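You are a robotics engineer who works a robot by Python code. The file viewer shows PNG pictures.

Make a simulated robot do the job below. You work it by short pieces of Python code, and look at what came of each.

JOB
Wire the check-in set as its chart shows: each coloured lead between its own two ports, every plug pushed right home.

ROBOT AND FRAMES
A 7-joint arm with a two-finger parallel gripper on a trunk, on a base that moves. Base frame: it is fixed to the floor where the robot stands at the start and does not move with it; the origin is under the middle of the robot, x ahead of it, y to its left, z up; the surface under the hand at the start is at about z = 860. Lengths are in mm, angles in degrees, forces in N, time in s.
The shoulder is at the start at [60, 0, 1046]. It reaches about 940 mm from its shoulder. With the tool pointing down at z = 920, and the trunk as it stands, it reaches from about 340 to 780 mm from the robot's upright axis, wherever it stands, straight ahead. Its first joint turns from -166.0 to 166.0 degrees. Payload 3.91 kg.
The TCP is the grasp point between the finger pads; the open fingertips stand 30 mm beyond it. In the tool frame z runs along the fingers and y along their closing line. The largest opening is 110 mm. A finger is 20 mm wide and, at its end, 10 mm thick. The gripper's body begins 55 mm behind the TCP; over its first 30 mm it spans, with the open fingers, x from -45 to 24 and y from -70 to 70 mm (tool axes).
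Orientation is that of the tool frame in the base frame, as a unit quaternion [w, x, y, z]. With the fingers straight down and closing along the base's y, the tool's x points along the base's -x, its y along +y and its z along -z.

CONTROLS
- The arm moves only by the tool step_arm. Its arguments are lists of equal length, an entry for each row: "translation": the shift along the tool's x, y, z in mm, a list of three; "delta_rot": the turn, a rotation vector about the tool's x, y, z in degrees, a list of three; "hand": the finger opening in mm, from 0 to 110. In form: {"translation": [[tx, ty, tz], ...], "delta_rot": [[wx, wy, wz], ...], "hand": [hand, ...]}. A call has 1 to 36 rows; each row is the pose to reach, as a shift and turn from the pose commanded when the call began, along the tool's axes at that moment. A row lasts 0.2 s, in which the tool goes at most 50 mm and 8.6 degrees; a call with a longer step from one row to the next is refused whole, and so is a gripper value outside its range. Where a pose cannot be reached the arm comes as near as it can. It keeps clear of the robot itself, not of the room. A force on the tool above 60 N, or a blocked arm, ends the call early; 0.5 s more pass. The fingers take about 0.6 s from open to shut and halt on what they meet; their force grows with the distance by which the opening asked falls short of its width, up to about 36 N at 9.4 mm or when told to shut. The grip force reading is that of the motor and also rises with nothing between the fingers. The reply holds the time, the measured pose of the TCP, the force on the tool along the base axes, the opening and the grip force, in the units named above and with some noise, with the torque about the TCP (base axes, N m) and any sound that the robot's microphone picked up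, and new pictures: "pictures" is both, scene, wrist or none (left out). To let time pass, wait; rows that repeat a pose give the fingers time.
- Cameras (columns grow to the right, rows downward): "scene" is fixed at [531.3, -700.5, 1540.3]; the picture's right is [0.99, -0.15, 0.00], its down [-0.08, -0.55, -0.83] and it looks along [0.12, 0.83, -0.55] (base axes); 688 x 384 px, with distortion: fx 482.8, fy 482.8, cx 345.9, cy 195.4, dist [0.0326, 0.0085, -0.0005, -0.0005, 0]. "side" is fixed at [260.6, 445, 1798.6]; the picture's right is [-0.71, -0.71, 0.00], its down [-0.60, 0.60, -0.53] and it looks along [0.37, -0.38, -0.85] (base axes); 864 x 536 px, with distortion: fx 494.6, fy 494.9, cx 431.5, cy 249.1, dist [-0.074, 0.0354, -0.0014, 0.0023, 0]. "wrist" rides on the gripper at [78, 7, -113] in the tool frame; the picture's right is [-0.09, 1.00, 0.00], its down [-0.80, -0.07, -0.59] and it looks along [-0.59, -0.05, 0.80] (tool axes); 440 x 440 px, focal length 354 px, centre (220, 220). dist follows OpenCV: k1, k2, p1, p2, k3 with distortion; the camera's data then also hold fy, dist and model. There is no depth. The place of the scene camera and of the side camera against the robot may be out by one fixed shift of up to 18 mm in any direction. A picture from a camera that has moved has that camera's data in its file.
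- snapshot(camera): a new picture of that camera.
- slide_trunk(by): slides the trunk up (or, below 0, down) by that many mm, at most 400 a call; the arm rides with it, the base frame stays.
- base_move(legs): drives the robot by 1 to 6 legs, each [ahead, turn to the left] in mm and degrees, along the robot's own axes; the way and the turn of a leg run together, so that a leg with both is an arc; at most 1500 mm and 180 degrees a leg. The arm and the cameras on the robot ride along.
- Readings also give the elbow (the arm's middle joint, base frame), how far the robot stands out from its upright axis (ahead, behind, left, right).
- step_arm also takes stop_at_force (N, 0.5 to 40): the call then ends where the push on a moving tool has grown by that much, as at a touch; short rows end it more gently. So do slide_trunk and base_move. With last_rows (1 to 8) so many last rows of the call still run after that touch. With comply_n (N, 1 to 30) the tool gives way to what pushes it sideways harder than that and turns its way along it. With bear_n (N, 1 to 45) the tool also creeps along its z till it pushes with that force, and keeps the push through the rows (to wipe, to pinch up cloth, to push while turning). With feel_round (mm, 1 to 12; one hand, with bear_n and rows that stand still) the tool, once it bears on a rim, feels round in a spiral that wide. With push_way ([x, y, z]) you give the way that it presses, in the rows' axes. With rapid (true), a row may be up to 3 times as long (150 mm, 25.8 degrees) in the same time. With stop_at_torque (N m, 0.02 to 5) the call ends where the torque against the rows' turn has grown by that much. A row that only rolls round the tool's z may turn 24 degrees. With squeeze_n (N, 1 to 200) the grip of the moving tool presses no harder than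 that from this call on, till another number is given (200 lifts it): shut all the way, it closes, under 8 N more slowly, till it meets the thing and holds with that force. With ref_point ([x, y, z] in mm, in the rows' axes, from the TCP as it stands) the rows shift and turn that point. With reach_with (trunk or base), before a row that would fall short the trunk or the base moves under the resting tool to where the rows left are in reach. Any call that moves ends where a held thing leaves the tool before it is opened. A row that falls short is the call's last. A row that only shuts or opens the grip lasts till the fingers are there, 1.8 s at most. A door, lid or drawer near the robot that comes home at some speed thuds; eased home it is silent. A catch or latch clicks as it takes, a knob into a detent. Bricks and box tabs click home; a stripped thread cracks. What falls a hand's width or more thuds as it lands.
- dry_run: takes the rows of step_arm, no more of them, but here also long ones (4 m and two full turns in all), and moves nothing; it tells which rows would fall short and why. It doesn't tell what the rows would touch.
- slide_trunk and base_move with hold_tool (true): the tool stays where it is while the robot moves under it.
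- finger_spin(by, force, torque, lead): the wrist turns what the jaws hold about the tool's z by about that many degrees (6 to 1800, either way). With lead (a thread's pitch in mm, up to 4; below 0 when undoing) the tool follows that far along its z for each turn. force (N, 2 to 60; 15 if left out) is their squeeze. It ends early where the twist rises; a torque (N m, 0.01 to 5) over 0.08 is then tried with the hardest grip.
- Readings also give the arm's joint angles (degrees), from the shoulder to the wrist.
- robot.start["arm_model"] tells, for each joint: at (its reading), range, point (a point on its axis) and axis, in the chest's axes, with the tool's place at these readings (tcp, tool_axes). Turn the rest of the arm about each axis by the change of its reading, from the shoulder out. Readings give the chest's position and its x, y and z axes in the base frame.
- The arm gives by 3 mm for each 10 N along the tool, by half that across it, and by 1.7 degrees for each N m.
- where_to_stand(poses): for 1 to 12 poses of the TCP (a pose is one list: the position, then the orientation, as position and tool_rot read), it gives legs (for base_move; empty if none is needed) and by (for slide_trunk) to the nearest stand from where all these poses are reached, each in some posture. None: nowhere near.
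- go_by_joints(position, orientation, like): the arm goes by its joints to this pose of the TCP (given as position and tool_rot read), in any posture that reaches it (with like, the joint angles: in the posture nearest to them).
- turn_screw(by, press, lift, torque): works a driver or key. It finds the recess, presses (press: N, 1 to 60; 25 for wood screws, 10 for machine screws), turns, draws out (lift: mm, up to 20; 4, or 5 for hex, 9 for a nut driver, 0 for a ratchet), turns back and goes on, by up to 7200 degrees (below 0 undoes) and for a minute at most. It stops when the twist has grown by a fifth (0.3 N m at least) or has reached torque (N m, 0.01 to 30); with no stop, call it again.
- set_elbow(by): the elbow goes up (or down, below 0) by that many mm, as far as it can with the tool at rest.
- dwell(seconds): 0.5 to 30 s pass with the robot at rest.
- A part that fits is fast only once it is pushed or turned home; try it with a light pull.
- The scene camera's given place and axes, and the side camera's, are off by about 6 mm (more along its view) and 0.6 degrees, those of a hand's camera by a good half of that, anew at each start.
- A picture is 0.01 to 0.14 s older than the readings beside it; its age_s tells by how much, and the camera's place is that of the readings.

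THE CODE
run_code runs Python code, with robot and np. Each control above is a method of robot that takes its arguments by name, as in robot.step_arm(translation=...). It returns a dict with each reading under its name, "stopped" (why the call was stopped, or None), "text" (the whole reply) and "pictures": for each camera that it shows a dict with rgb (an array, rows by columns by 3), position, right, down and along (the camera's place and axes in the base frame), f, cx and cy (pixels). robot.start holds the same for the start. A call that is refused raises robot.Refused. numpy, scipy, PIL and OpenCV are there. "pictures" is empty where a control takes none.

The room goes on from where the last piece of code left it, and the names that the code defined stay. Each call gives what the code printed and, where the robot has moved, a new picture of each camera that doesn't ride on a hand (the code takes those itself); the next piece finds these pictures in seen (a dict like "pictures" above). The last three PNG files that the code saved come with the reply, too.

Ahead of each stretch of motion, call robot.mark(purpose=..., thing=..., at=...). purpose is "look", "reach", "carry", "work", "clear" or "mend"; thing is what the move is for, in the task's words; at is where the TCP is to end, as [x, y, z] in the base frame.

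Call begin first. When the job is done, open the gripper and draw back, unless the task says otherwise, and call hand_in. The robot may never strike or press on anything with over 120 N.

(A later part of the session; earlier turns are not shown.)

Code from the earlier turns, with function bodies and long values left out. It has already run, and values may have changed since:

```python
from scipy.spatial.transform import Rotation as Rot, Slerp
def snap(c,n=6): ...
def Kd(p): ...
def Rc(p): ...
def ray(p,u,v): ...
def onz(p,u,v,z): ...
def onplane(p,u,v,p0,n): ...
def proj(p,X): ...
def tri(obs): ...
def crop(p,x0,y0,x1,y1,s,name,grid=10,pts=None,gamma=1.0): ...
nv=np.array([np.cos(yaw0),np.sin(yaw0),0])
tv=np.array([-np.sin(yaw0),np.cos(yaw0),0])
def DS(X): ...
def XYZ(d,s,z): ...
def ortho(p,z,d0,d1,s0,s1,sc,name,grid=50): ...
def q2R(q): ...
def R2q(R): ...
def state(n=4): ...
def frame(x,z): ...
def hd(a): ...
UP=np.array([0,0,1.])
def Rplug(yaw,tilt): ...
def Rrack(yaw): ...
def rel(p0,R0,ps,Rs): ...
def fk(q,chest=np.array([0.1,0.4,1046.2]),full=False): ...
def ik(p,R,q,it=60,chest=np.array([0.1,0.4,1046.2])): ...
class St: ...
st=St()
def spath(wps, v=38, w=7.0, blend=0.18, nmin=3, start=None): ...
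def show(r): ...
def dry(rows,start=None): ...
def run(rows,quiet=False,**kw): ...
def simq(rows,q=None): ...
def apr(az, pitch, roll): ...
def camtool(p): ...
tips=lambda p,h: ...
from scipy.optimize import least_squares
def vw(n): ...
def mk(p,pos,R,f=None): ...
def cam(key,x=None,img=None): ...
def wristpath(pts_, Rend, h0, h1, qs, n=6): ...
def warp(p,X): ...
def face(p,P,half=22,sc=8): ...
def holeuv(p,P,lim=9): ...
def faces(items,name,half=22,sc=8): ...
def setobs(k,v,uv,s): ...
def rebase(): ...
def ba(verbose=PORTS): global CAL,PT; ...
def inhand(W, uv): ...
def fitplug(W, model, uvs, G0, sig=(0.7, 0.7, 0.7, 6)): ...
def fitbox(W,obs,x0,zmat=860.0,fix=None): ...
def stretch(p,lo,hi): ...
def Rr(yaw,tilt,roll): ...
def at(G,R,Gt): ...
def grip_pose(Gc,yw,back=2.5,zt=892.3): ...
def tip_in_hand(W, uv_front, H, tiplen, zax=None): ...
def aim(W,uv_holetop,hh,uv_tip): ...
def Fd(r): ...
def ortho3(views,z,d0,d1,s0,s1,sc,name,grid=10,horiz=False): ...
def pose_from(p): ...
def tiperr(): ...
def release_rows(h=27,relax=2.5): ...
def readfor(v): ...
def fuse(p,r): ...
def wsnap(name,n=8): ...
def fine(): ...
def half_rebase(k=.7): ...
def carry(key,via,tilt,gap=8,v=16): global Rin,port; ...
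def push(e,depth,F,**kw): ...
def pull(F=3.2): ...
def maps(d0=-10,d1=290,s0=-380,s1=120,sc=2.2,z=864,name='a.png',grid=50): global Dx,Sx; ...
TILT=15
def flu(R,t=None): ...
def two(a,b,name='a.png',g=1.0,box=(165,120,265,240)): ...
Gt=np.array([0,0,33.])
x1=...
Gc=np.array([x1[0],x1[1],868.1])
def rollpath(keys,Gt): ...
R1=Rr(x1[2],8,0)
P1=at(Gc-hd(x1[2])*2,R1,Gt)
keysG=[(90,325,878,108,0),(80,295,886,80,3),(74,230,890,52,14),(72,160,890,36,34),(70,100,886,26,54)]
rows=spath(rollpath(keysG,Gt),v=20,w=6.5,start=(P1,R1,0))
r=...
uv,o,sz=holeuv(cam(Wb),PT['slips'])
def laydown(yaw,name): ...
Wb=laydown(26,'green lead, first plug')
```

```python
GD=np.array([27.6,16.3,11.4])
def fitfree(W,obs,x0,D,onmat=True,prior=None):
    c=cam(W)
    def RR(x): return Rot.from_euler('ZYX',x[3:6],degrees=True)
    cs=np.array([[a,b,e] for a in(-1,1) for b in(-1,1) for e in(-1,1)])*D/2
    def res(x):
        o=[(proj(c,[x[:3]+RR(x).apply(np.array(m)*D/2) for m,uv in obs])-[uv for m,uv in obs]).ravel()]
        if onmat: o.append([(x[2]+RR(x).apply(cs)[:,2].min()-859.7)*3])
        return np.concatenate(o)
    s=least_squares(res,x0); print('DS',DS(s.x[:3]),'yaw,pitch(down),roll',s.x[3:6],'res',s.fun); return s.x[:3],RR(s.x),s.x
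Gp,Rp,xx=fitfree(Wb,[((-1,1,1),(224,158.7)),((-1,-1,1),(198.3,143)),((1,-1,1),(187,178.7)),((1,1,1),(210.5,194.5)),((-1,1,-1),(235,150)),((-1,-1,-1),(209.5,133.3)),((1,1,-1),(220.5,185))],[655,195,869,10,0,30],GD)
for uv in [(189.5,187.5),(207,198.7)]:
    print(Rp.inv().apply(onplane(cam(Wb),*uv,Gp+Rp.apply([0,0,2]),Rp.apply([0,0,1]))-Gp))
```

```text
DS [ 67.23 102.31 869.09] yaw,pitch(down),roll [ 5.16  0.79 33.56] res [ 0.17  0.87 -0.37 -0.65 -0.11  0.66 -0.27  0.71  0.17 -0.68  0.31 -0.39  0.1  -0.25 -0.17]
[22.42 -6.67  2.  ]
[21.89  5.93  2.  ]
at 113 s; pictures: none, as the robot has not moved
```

```python
def pressflat(Gp,yw,rho,name,side=1):
    l=hd(yw+90)*side; P1,R1=grip_pose(np.r_[Gp[:2],865.7],yw,back=0)
    piv=-(8.15*np.cos(np.radians(rho))-5.7*np.sin(np.radians(rho)))
    def edge(ro): a=np.radians(ro+35); return piv+19.9*np.cos(a),19.9*np.sin(a)
    def P(ro,dz=0):
        a,z=edge(ro); p=P1+l*(a-18.5); p[2]=891.2+z+dz; return p
    half_rebase(.6)
    rows=spath([(P(rho,2.5),R1,30)],v=10,w=6)+[(P(ro),R1,30) for ro in np.linspace(rho,0,5)]+[(P(0,-1),R1,30),(P(0,-2),R1,30)]
    robot.mark(purpose='work',thing=name+': press it flat',at=P(0).tolist())
    r=run(rows,stop_at_force=3)
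    Pc=P1+l*(piv+8.15)-hd(yw)*2.5; Pc[2]=st.p[2]+2
    robot.mark(purpose='reach',thing=name+', by its narrow sides',at=Pc.tolist())
    r=run([(st.p+UP*2+l*1.5,R1,30),((st.p+Pc)/2+UP*1.5,R1,30),(Pc,R1,30)])
    Wb=wsnap('flat_'+name,8); crop(Wb,165,105,275,225,8,'a.png',gamma=.7); return Wb
Wb=pressflat(Gp,6,33.6,'green lead, first plug')
```

```text
t 115.9 pos [656.  187.2 903. ] DS [ 74.63  94.08 903.  ] F [-0.3, -0.7, 0.5] T [0.03, 0.0, 0.0] grip 29.0 0.1 stop stopped in row 12: the force on the tool changed by as much as was asked; the commanded pose now lies on the row's line, as far along as the tool got q [-27.0, 42.9, -12.7, 88.5, 9.4, 35.1, 5.6]
   + joints allow a turn about the tool's z of : [200.0, -220.0]
   + stopped in row 12 : the force on the tool changed by as much as was asked; the commanded pose now lies on the row's line, as far along as the tool got
   dev [ 0.3  -2.64  2.39] [0.11 0.16 0.15]
t 117.0 pos [652.3 200.9 905.7] DS [ 76.39 108.16 905.7 ] F [0.0, -0.9, 0.3] T [-0.01, 0.02, -0.04] grip 29.1 0.1 stop None q [-28.8, 43.0, -13.3, 88.1, 9.2, 35.6, 7.6]
   + joints allow a turn about the tool's z of : [200.0, -230.0]
   dev [0.17 1.03 0.7 ] [-0.07  0.03 -0.23]
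at 117 s; pictures: scene, side, a.png
```

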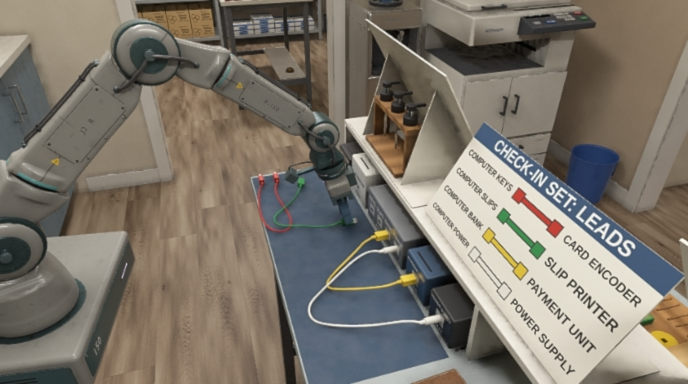

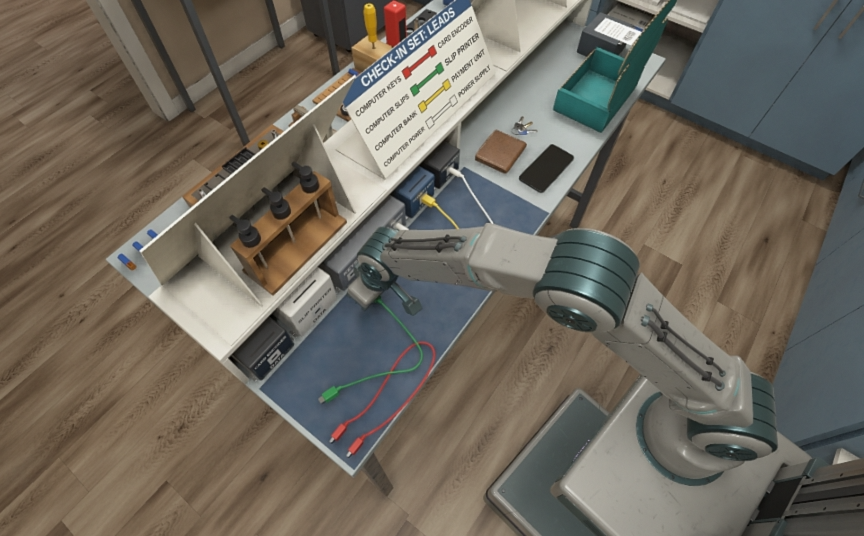

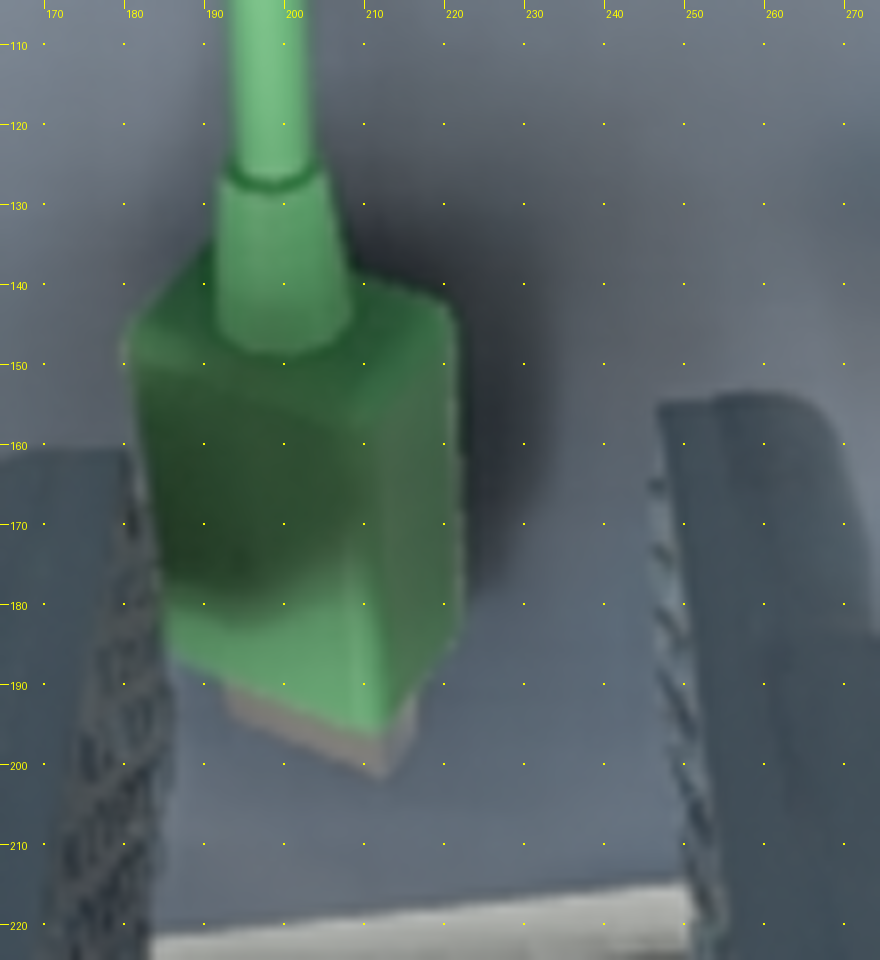

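```python
Gp,Rp,xx=fitfree(Wb,[((-1,1,1),(209.5,158)),((-1,-1,1),(179.5,146)),((1,-1,1),(185,186)),((1,1,1),(211.5,197.3)),((-1,1,-1),(221.7,142.5)),((1,1,-1),(222.6,184))],[655,195,869,10,0,30],GD)
Dx=snap('side',8); crop(Dx,305,330,445,420,8,'a.png')
```

```text
DS [ 67.67 101.65 869.17] yaw,pitch(down),roll [ 1.87  1.55 31.38] res [-0.11 -0.29 -0.19 -0.12 -0.05  0.21  0.03  0.44  0.32  0.4   0.01 -0.58 -0.04]
at 117 s; pictures: a.png
```

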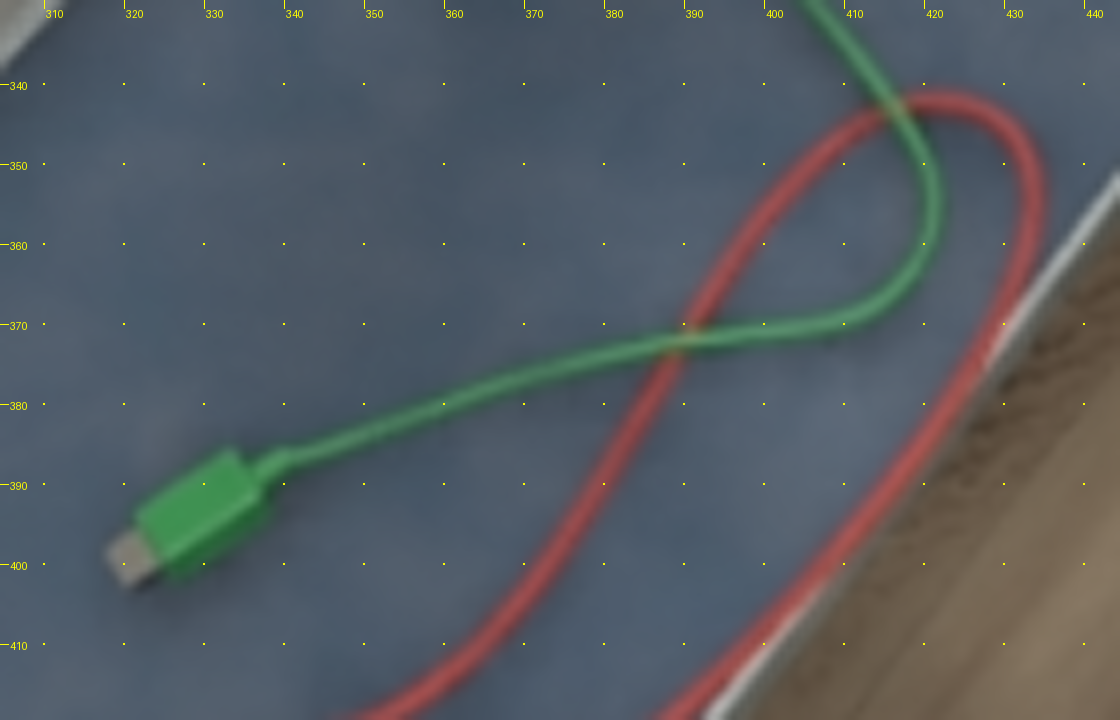

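```python
def leanpose(Gp,yw,rho,c,off,tilt=8,back=2.5):
    R=Rr(yw,tilt,-rho); Q=Rot.from_euler('ZYX',[yw,0,rho],degrees=True); t=np.radians(tilt)
    tipc=Gp+Q.apply([-back,off,c+9*np.sin(t)]); return at(tipc,R,[0,0,30]),R
def leanpinch(Gp,yw,rho,name):
    half_rebase(.6); off=1.3*np.sign(rho)
    Pa,R=leanpose(Gp,yw,rho,9.5,off); Pb,_=leanpose(Gp,yw,rho,3.5,off)
    robot.mark(purpose='reach',thing=name+', by its narrow sides',at=leanpose(Gp,yw,rho,1,off)[0].tolist())
    r=run(spath([(Pa,R,22)],v=10,w=6.5),quiet=True)
    cmin=(20.2*np.sin(np.radians(abs(rho)))-(Gp[2]-860))/np.cos(np.radians(rho))
    r=run([(leanpose(Gp,yw,rho,c,off)[0],R,22) for c in list(np.linspace(9.5,cmin+2,4)[1:])+list(cmin+np.array([.8,-.4,-1.6,-2.8,-4]))],stop_at_force=2.5)
    Wc=wsnap('lp_open',5)
    Q=Rot.from_euler('ZYX',[yw,0,rho],degrees=True); tp=Q.inv().apply(st.mp+st.mR.apply([0,0,30])-Gp); print('tips in plug frame',tp,'cmin',cmin)
    if tp[2]<cmin+3.5:
        r=run([(st.p,st.R,0)],squeeze_n=5)
    Wh=wsnap('lp_hold',5); two(Wc,Wh,g=.7); return Wh
Wh=leanpinch(Gp,2.5,30.5,'green lead, first plug')
```

```text
t 120.9 pos [655.8 182.1 896.4] DS [ 75.54  89.06 896.4 ] F [-0.7, 0.2, 0.6] T [0.0, 0.01, -0.02] grip 21.9 0.0 stop stopped in row 8: the force on the tool changed by as much as was asked; the commanded pose now lies on the row's line, as far along as the tool got q [0.8, 46.1, 12.8, 87.9, 32.1, 39.8, -17.0]
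   + joints allow a turn about the tool's z of : [210.0, -220.0]
   + stopped in row 8 : the force on the tool changed by as much as was asked; the commanded pose now lies on the row's line, as far along as the tool got
   dev [ 0.05 -0.09  2.26] [-0.22 -0.2   0.09]
tips in plug frame [-1.64  2.9   0.99] cmin 1.2593089566185682
t 122.1 pos [656.  182.1 896.1] DS [ 75.34  89.03 896.1 ] F [-1.3, 0.5, -0.3] T [0.04, -0.01, -0.02] grip 16.2 5.1 stop None q [0.7, 46.2, 12.8, 87.9, 32.1, 39.8, -16.9]
   + mean force : [-0.25, -0.03, 0.05]
   + joints allow a turn about the tool's z of : [210.0, -220.0]
   dev [ 0.2  0.  -0.3] [-0.    0.11  0.03]
at 122 s; pictures: scene, side, a.png
```

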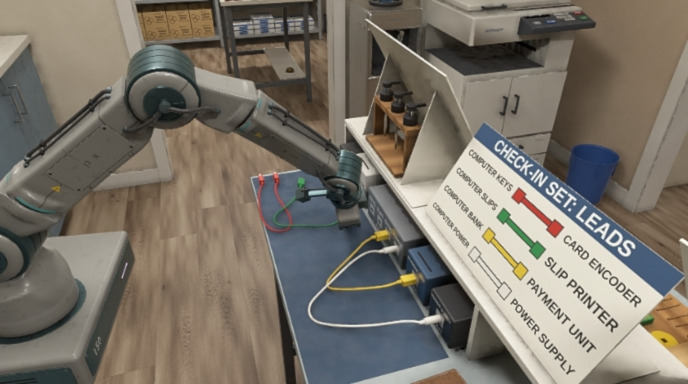

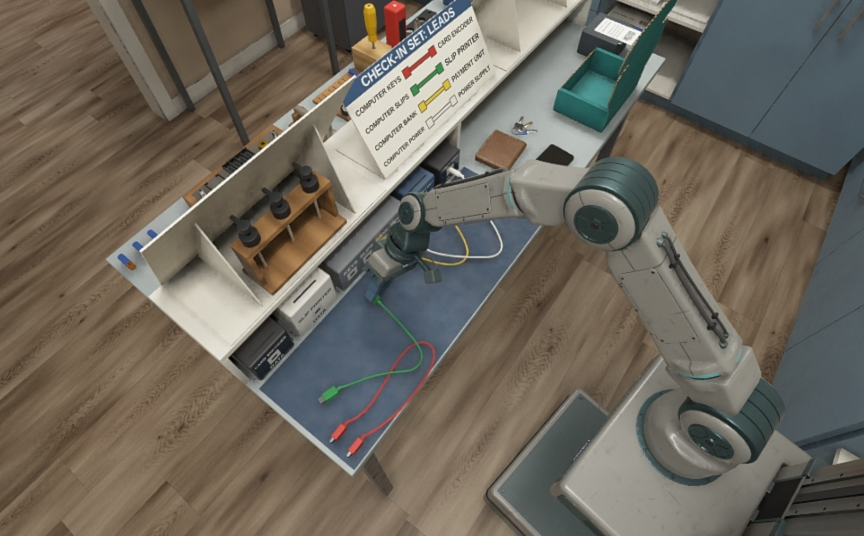

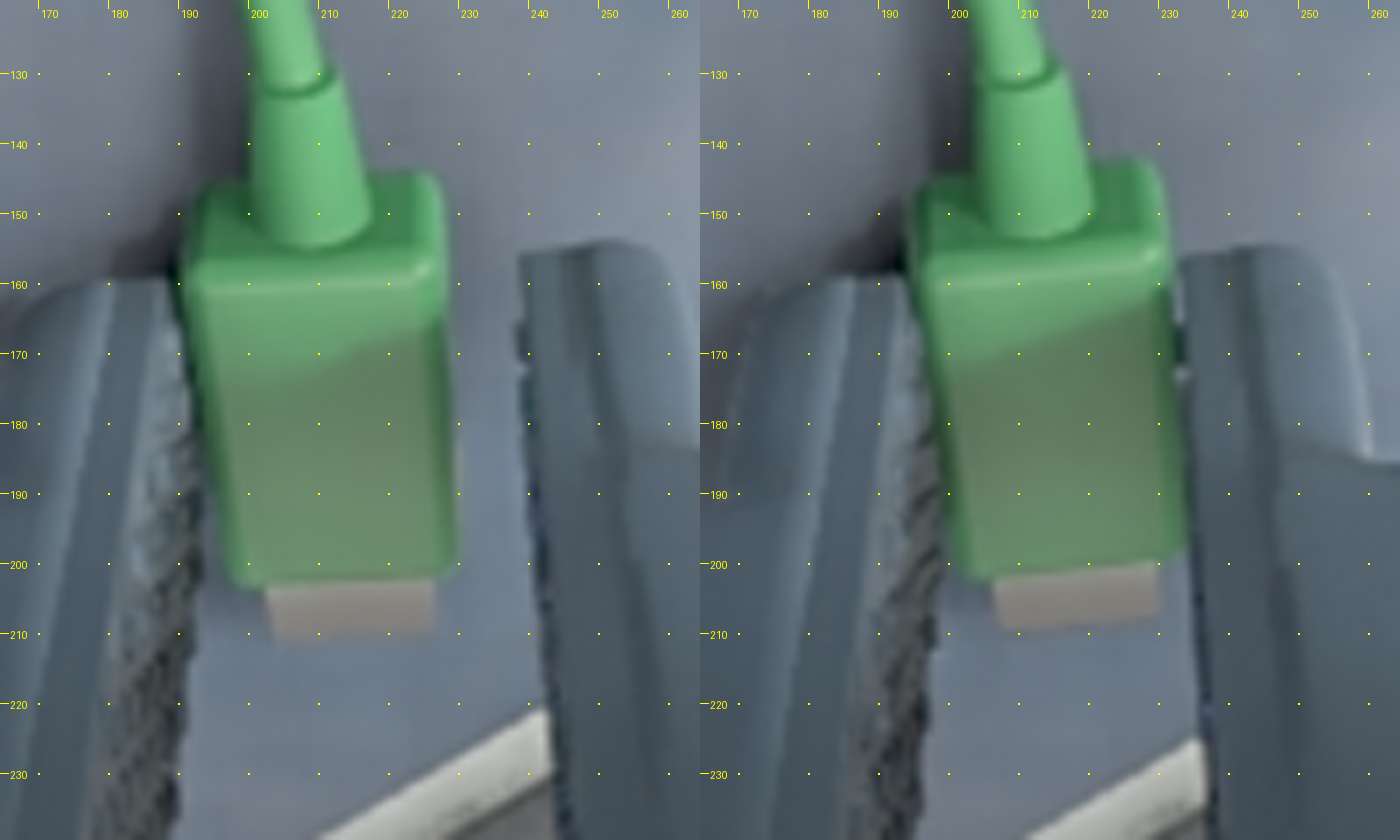

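```python
def seatgrip(yw,rho,name):
    Gt_=np.array([0,0,31.]); G=st.p+st.R.apply(Gt_); wps=[]
    for k in np.linspace(0,1,6)[1:]:
        ro=abs(rho)*(1-k); R=Rr(yw,8+3*k,-rho*(1-k)); g=G.copy(); g[2]=860+8.15*np.sin(np.radians(ro))+5.7*np.cos(np.radians(ro))+1.0
        wps.append((at(g,R,Gt_),R,0))
    R=Rplug(yw,TILT); g[2]=865.7; P=at(g,R,Gt_); 
    for z in (895,893,891,889.8,889.8): p=P+hd(yw)*.7; p[2]=z; wps.append((p,R,0))
    robot.mark(purpose='work',thing=name+': turn it flat and seat it in the fingers',at=[p[0],p[1],892.3])
    r=run(wps); F=r['ft_force'][2]
    p=p.copy(); p[2]=max(892.3,r['position'][2]-.3)
    r=run([(p,R,0),(p,R,0)],squeeze_n=200)
    Wh=wsnap('hold',6); crop(Wh,165,120,265,240,8,'a.png',gamma=.7); return Wh
Wh=seatgrip(2.5,30.5,'green lead, first plug')
```

```text
t 124.3 pos [653.1 197.7 892.7] DS [ 76.04 104.88 892.7 ] F [0.5, 0.5, 4.8] T [0.0, -0.04, -0.05] grip 17.1 5.8 stop None q [-28.7, 43.8, -13.2, 88.9, 8.4, 33.8, 11.3]
   + joints allow a turn about the tool's z of : [200.0, -230.0]
   dev [0.92 0.26 2.9 ] [ 0.13 -0.17  0.06]
t 124.7 pos [653.3 197.7 892.9] DS [ 75.84 104.85 892.9 ] F [0.6, 0.8, 0.5] T [0.01, -0.02, -0.03] grip 15.6 35.9 stop None q [-28.6, 43.9, -13.2, 88.6, 8.4, 34.4, 11.3]
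   + joints allow a turn about the tool's z of : [200.0, -230.0]
   dev [1.12 0.26 0.5 ] [0.12 0.17 0.06]
at 125 s; pictures: scene, side, a.png
```

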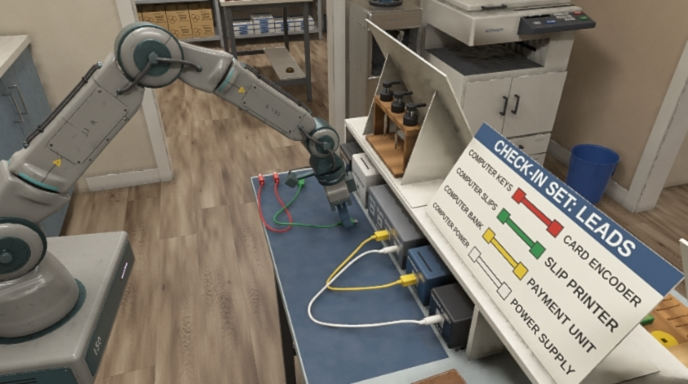

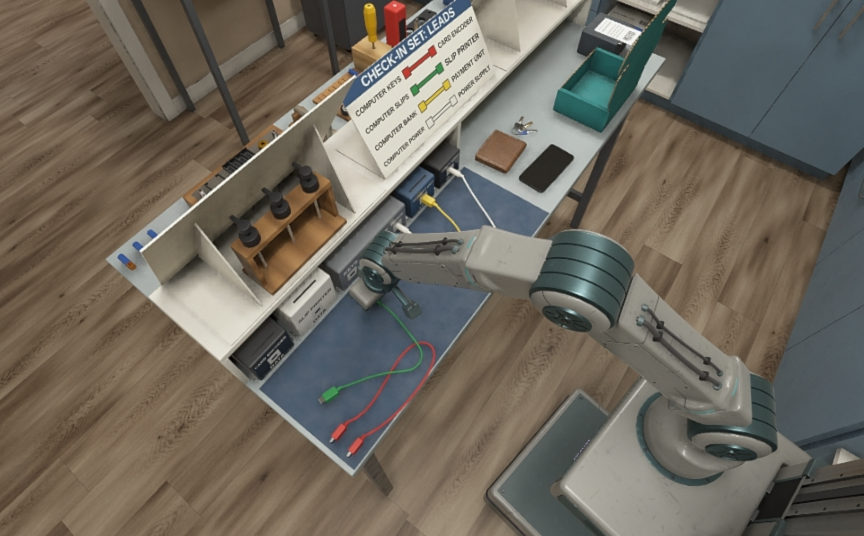

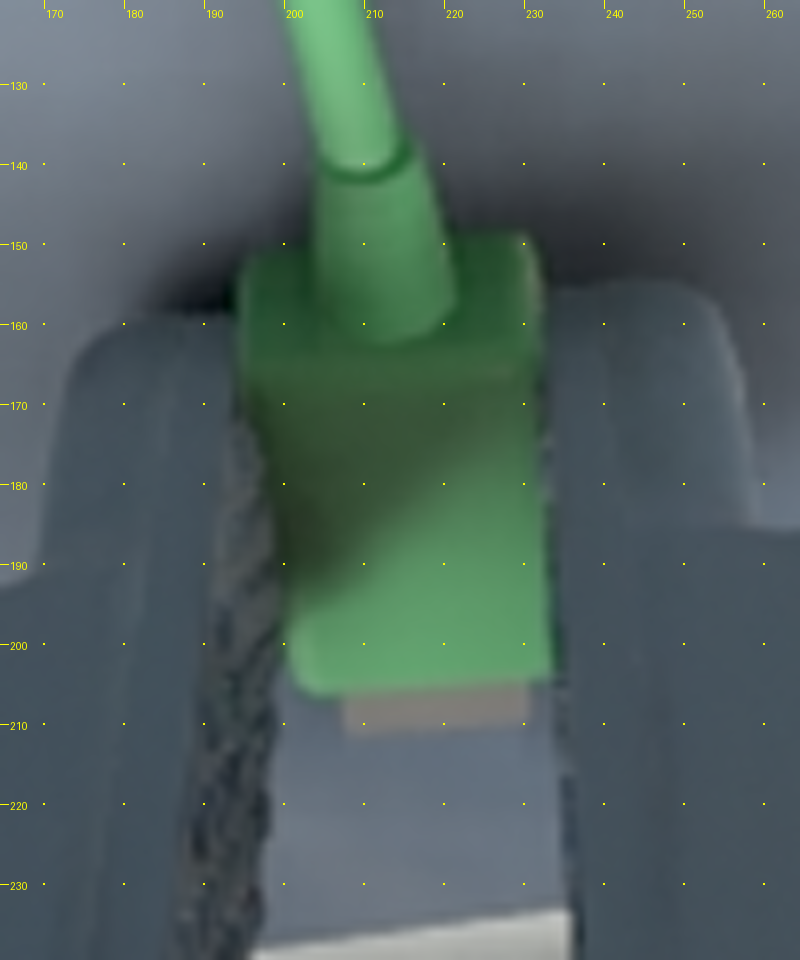

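```python
ba([])
Gp,Rp,xx=fitfree(Wh,[((-1,1,1),(232.5,163.5)),((-1,-1,1),(194.2,166)),((1,-1,1),(201,206.7)),((1,1,1),(233.8,204.3)),((-1,1,-1),(231.5,148.3)),((-1,-1,-1),(194.4,151))],[655,195,866,3,0,0],GD)
tipT,tl=tip_in_hand(Wh,(217.5,205.5),11.4,8.8)
THING='green lead at COMPUTER SLIPS'
if abs(xx[4])<3 and abs(xx[5])<3:
    Wi=carry('slips',lambda P:[(st.p+(P-st.p)*.3*np.array([1,1,0])+UP*17,Rplug(4,TILT)),(P-nv*9+tv*8,Rplug(7.5,TILT))],tl,v=12)
```

```text
rms 0.5671673045896849 max 2.792289604650975
CAL [ 5.28  2.19 -7.16  0.01  0.03 -0.1   0.28  0.22 -0.43  0.89] sd [0.3  0.23 0.4  0.06 0.04 0.06 0.63 0.41 0.75 0.21]
ft [-0.17 -2.54 -0.1   0.76  0.6  -0.24  0.75  0.56  0.35 -0.1   0.15  0.45]
DS [ 67.56 103.57 865.54] yaw,pitch(down),roll [ 1.09  0.32 -0.63] res [-0.61  0.65  0.78  0.69  0.24  0.5  -0.14  0.76 -1.03 -1.12  0.77 -1.36 -0.07]
tip in tool [-23.65  -0.49  34.95] fwd 31.790573381535125
tilt at grip 14.80065627154261
t 127.0 pos [688.  143.7 923.5] DS [ 49.    46.55 923.5 ] F [0.5, -0.1, -1.3] T [0.0, -0.02, 0.01] grip 15.6 36.4 stop None q [-19.3, 43.4, -9.3, 83.0, 8.1, 39.6, -0.5]
   + joints allow a turn about the tool's z of : [200.0, -210.0]
   dev [ 0.44 -1.26  0.1 ] [ 0.08  0.17 -0.12]
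tip: gap, left, up [ 7.4  -1.19  0.74] rot err [ 0.09  0.13 -0.2 ]
at 127 s; pictures: scene, side, a.png, b.png
```

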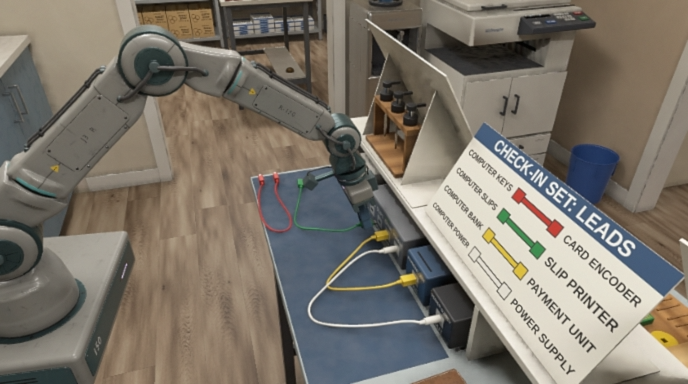

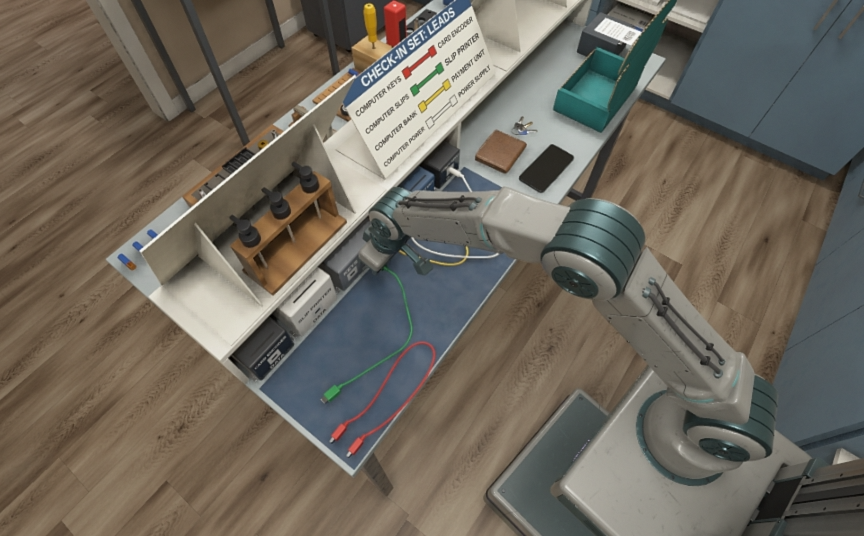

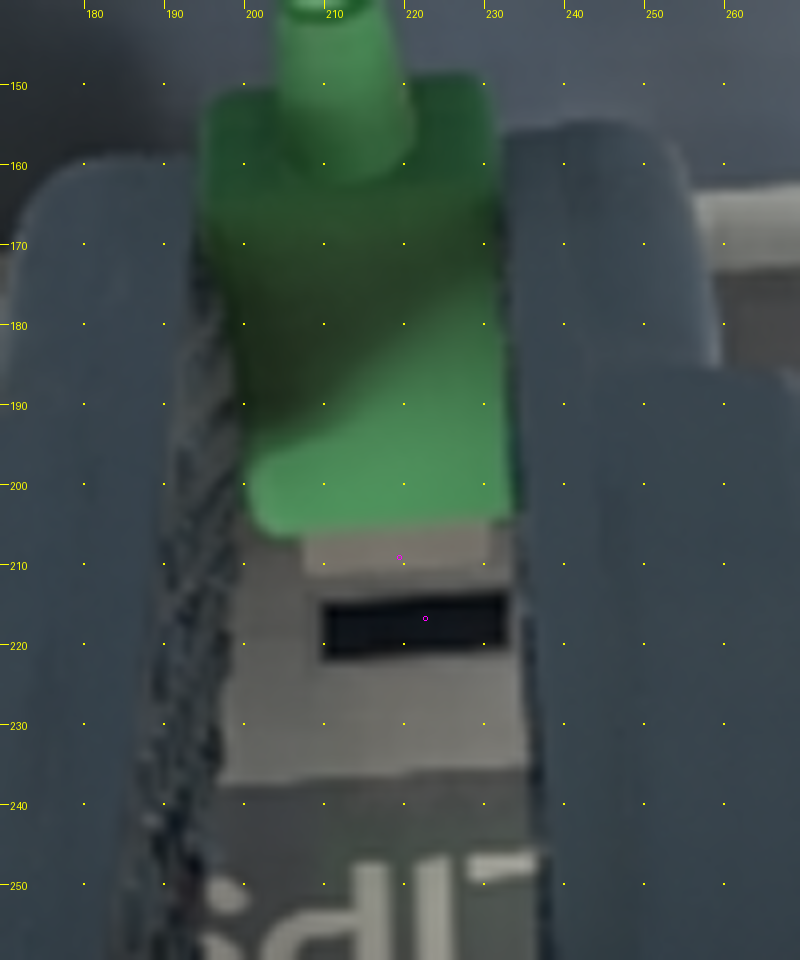

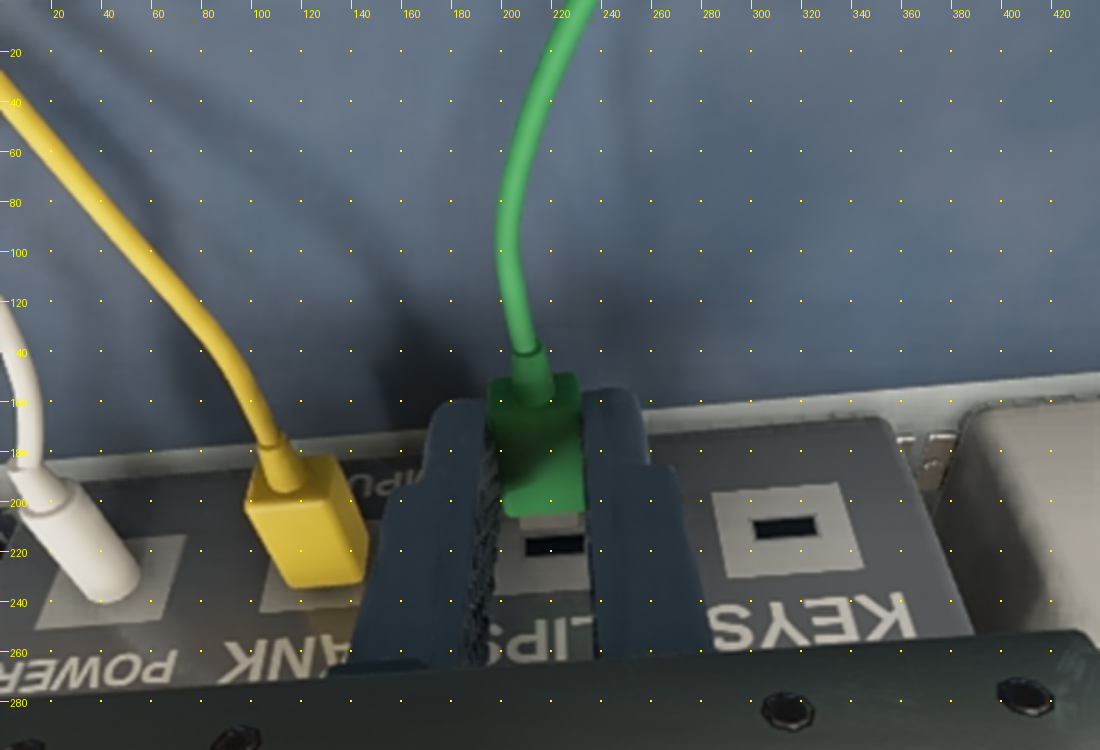

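```python
uv,o,sz=holeuv(cam(Wi),PT['keys']);print(uv,o,sz);setobs('keys',Wi['name'],uv,.4);setobs('slips',Wi['name'],(221.3,217.8),.4)
e=aim(Wi,(221.3,217.8),0,(219.3,210.7))
r=push(e,15.5,16)
if r.get('heard')=='snap' and not r['stopped']:
    pull(2.5); Wq=wsnap('pull',4); two(vw('push'),Wq,g=.8)
maps(90,180,270,360,7,866,'b.png',grid=10)
```

```text
[313.43 210.69] [ 0.55 -0.61] [13.38  5.62]
gap, go left, go up [ 7.4   0.42 -0.1 ] tip top over axis 2.2800524900226264
F [-13.61  -1.04   2.35] T [-0.05, 0.32, 0.01] heard snap None
tip: gap, left, up [-10.02  -0.3    0.39] rot err [-0.18  0.97 -0.15]
pull F [ 2.23  0.47 -0.18] None None
tip: gap, left, up [-9.34 -0.53  0.67] rot err [ 0.12 -0.05 -0.15]
at 131 s; pictures: scene, side, a.png, b.png
```

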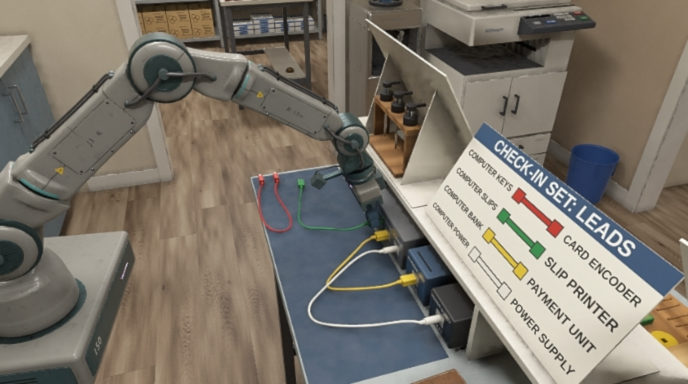

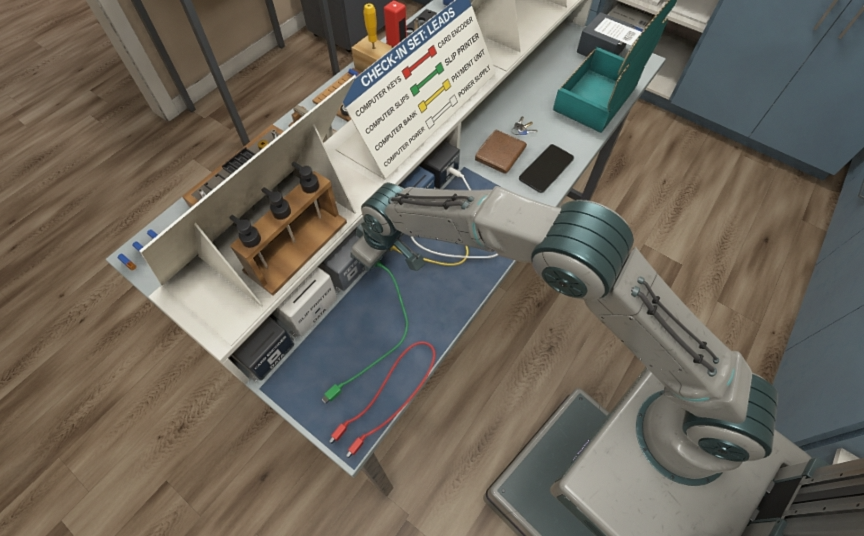

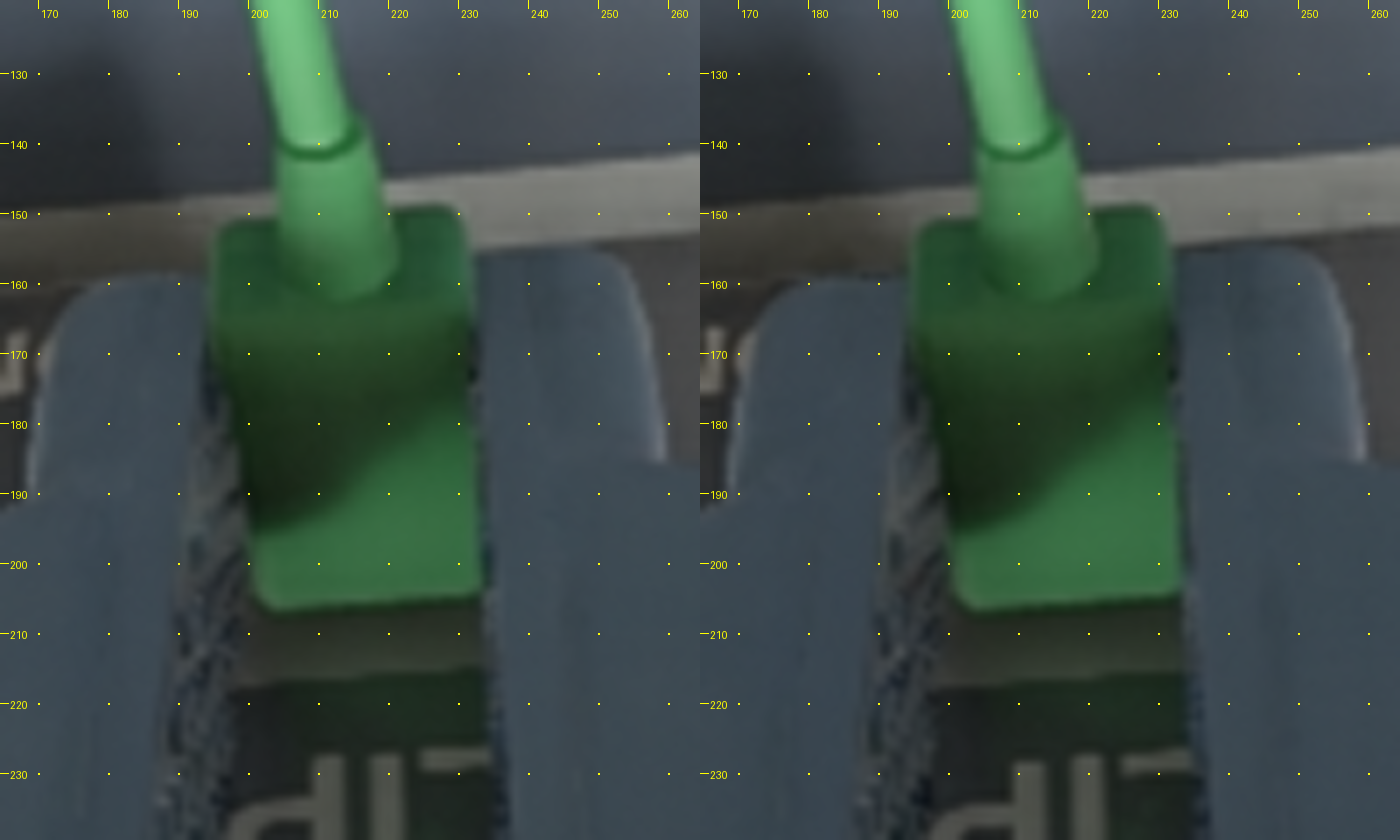

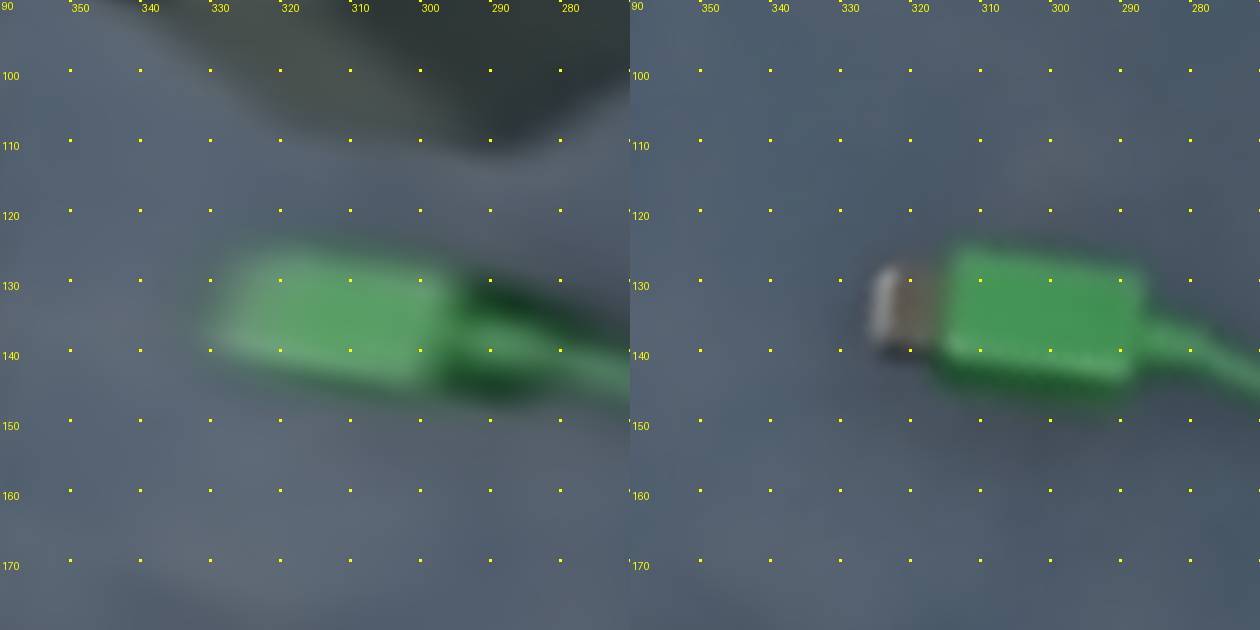

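```python
rows,w0=release_rows(27,1.2)
Gc=XYZ(135.5,302,865.7); P1,R1=grip_pose(Gc,92); Pp=P1-R1.apply([0,0,27])
rows+=spath([w0,(Pp+UP*22+(w0[0]-Pp)*0.3*np.array([1,1,0]),Rplug(72,TILT),29),(Pp,R1,30)],v=30,w=7,start=rows[-1])
robot.mark(purpose='reach',thing='green lead, second plug',at=Pp.tolist())
r=run(rows)
Wb=wsnap('g2pre',8); crop(Wb,0,0,440,300,2.5,'b.png',grid=20);crop(Wb,165,90,275,205,8,'a.png',gamma=.8)
```

```text
t 135.4 pos [566.8 367.5 920.6] DS [137.87 285.04 920.6 ] F [0.1, 1.0, -0.3] T [-0.01, 0.0, -0.02] grip 30.0 0.0 stop None q [-18.8, 46.0, 20.8, 81.2, -2.5, 47.2, -57.7]
   + joints allow a turn about the tool's z of : [270.0, -150.0]
   dev [-0.57 -0.52  2.22] [-0.05  0.25 -0.17]
at 135 s; pictures: scene, side, b.png, a.png
```

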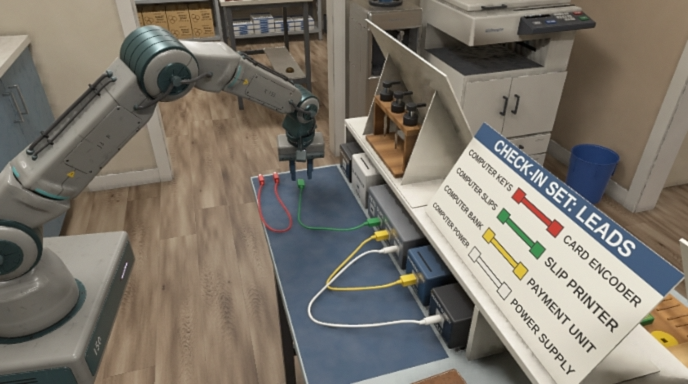

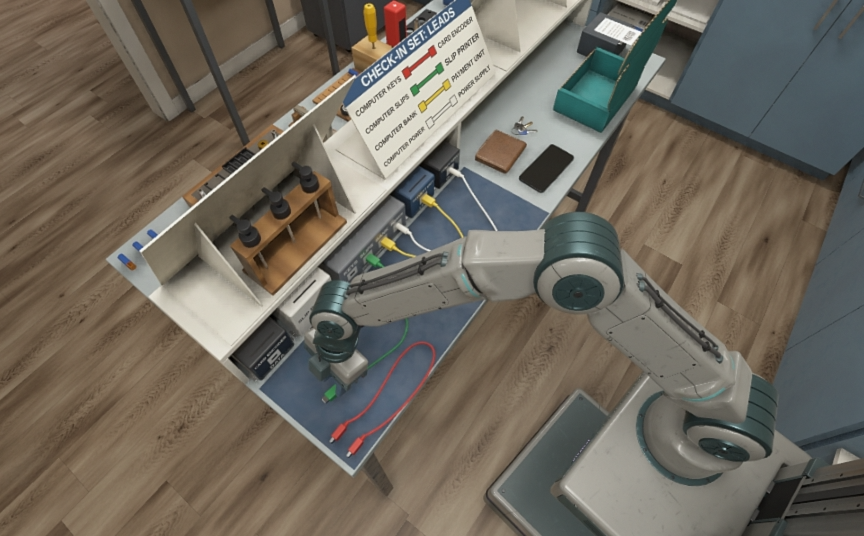

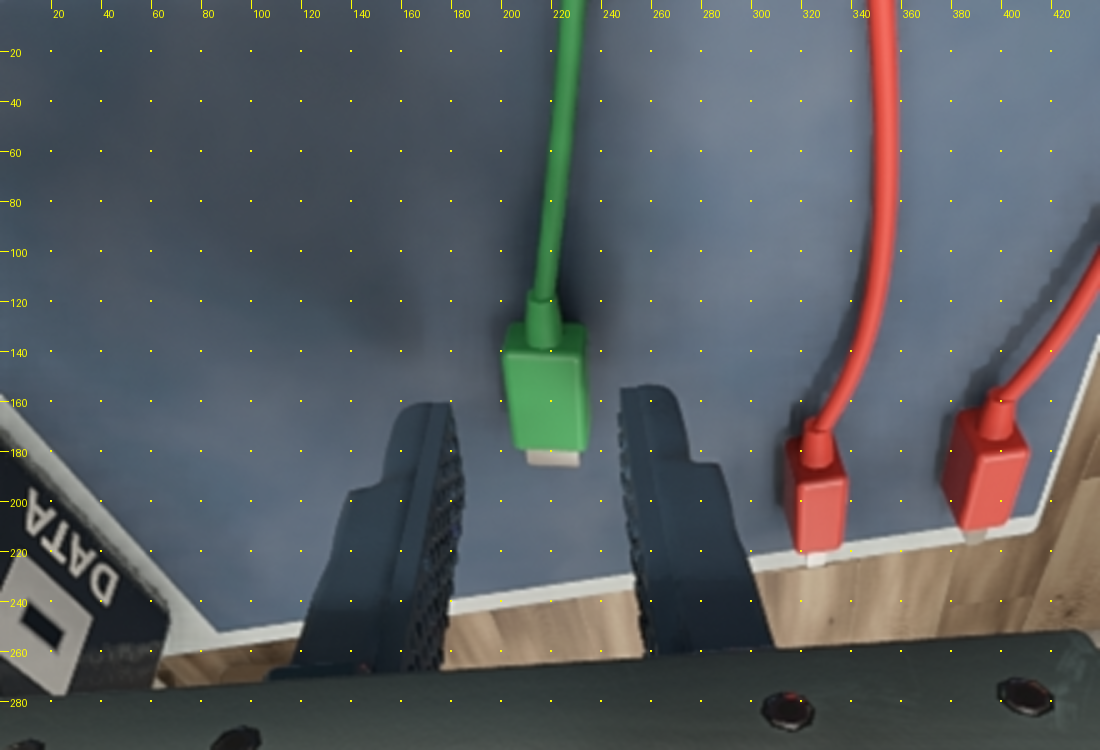

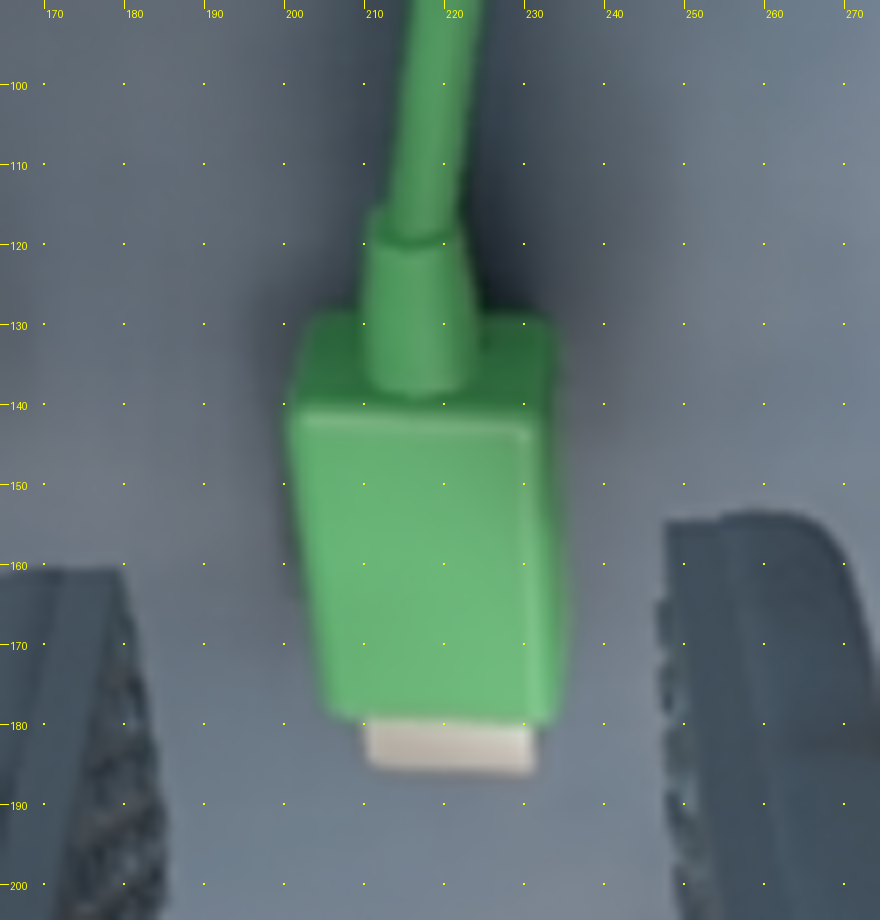

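```python
uv,o,sz=holeuv(cam(Wb),PT['enc']);print(uv,o,sz)
if 11<sz[0]<15 and sz[1]<8: setobs('enc','g2pre',uv,.5)
ba()
GD=np.array([27.4,16.5,10.9])
Gp,Rp,xx=fitfree(Wb,[((-1,1,1),(233,142)),((-1,-1,1),(200.2,140.3)),((1,-1,1),(205.3,179.3)),((1,1,1),(234,180.5)),((-1,1,-1),(234.2,128.6)),((-1,-1,-1),(202.8,128.2))],[565,380,866,91,0,8],GD)
```

```text
[ 16.68 250.22] [-0.38 -0.64] [13.5   5.75]
rms 0.6154244406603987 max 2.6804045739755367
CAL [ 5.25  2.18 -6.92 -0.02  0.03 -0.05  0.19  0.28 -0.33  0.87] sd [0.3  0.23 0.4  0.06 0.04 0.06 0.62 0.41 0.75 0.21]
ft [-0.21 -2.34 -0.05  0.61  0.62 -0.15  0.72  0.52  0.38 -0.02  0.11  0.43]
psu [ 771.09 -146.57  896.02] [   7.12 -252.46  896.02] [0.27 0.2  0.3 ]
pay [755.8 -42.8 895.7] [   7.81 -147.57  895.7 ] [0.18 0.3  0.31]
power [741.68  51.38 895.9 ] [  8.68 -52.34 895.9 ] [0.2  0.16 0.23]
bank [734.27 100.77 895.87] [  9.15  -2.4  895.87] [0.24 0.32 0.22]
slips [726.89 150.21 895.89] [  9.58  47.58 895.89] [0.23 0.19 0.28]
keys [719.54 199.33 895.89] [ 10.02  97.25 895.89] [0.25 0.24 0.33]
printer [704.09 302.94 895.61] [ 10.91 202.   895.61] [0.32 0.87 0.62]
enc [686.31 421.8  895.86] [ 11.96 322.18 895.86] [0.26 0.44 0.49]
DS [137.27 302.35 866.29] yaw,pitch(down),roll [90.17 -0.47  7.51] res [-0.35 -0.3   0.15  0.69 -0.25  0.23 -0.05  0.    0.12 -0.22  0.37 -0.38 -0.01]
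at 135 s; pictures: none, as the robot has not moved
```

```python
half_rebase(.6)
P1,R1=leanpose(Gp,xx[3],xx[5],-2.5,0.5,tilt=TILT,back=1.5)
robot.mark(purpose='reach',thing='green lead, second plug',at=P1.tolist())
r=run(spath([(P1,R1,24)],v=10,w=5)+[(P1,R1,0)])
Wh2=wsnap('g2hold',6); two(Wh,Wh2,g=.75)
```

```text
t 137.2 pos [568.4 375.5 895.7] DS [135.17 292.74 895.7 ] F [-0.5, 0.0, 0.5] T [0.04, 0.01, -0.01] grip 15.6 36.0 stop None q [-18.5, 52.0, 21.7, 74.8, -0.2, 53.5, -57.1]
   + joints allow a turn about the tool's z of : [260.0, -140.0]
   dev [0.12 0.03 0.79] [ 0.07  0.09 -0.07]
at 137 s; pictures: scene, side, a.png
```

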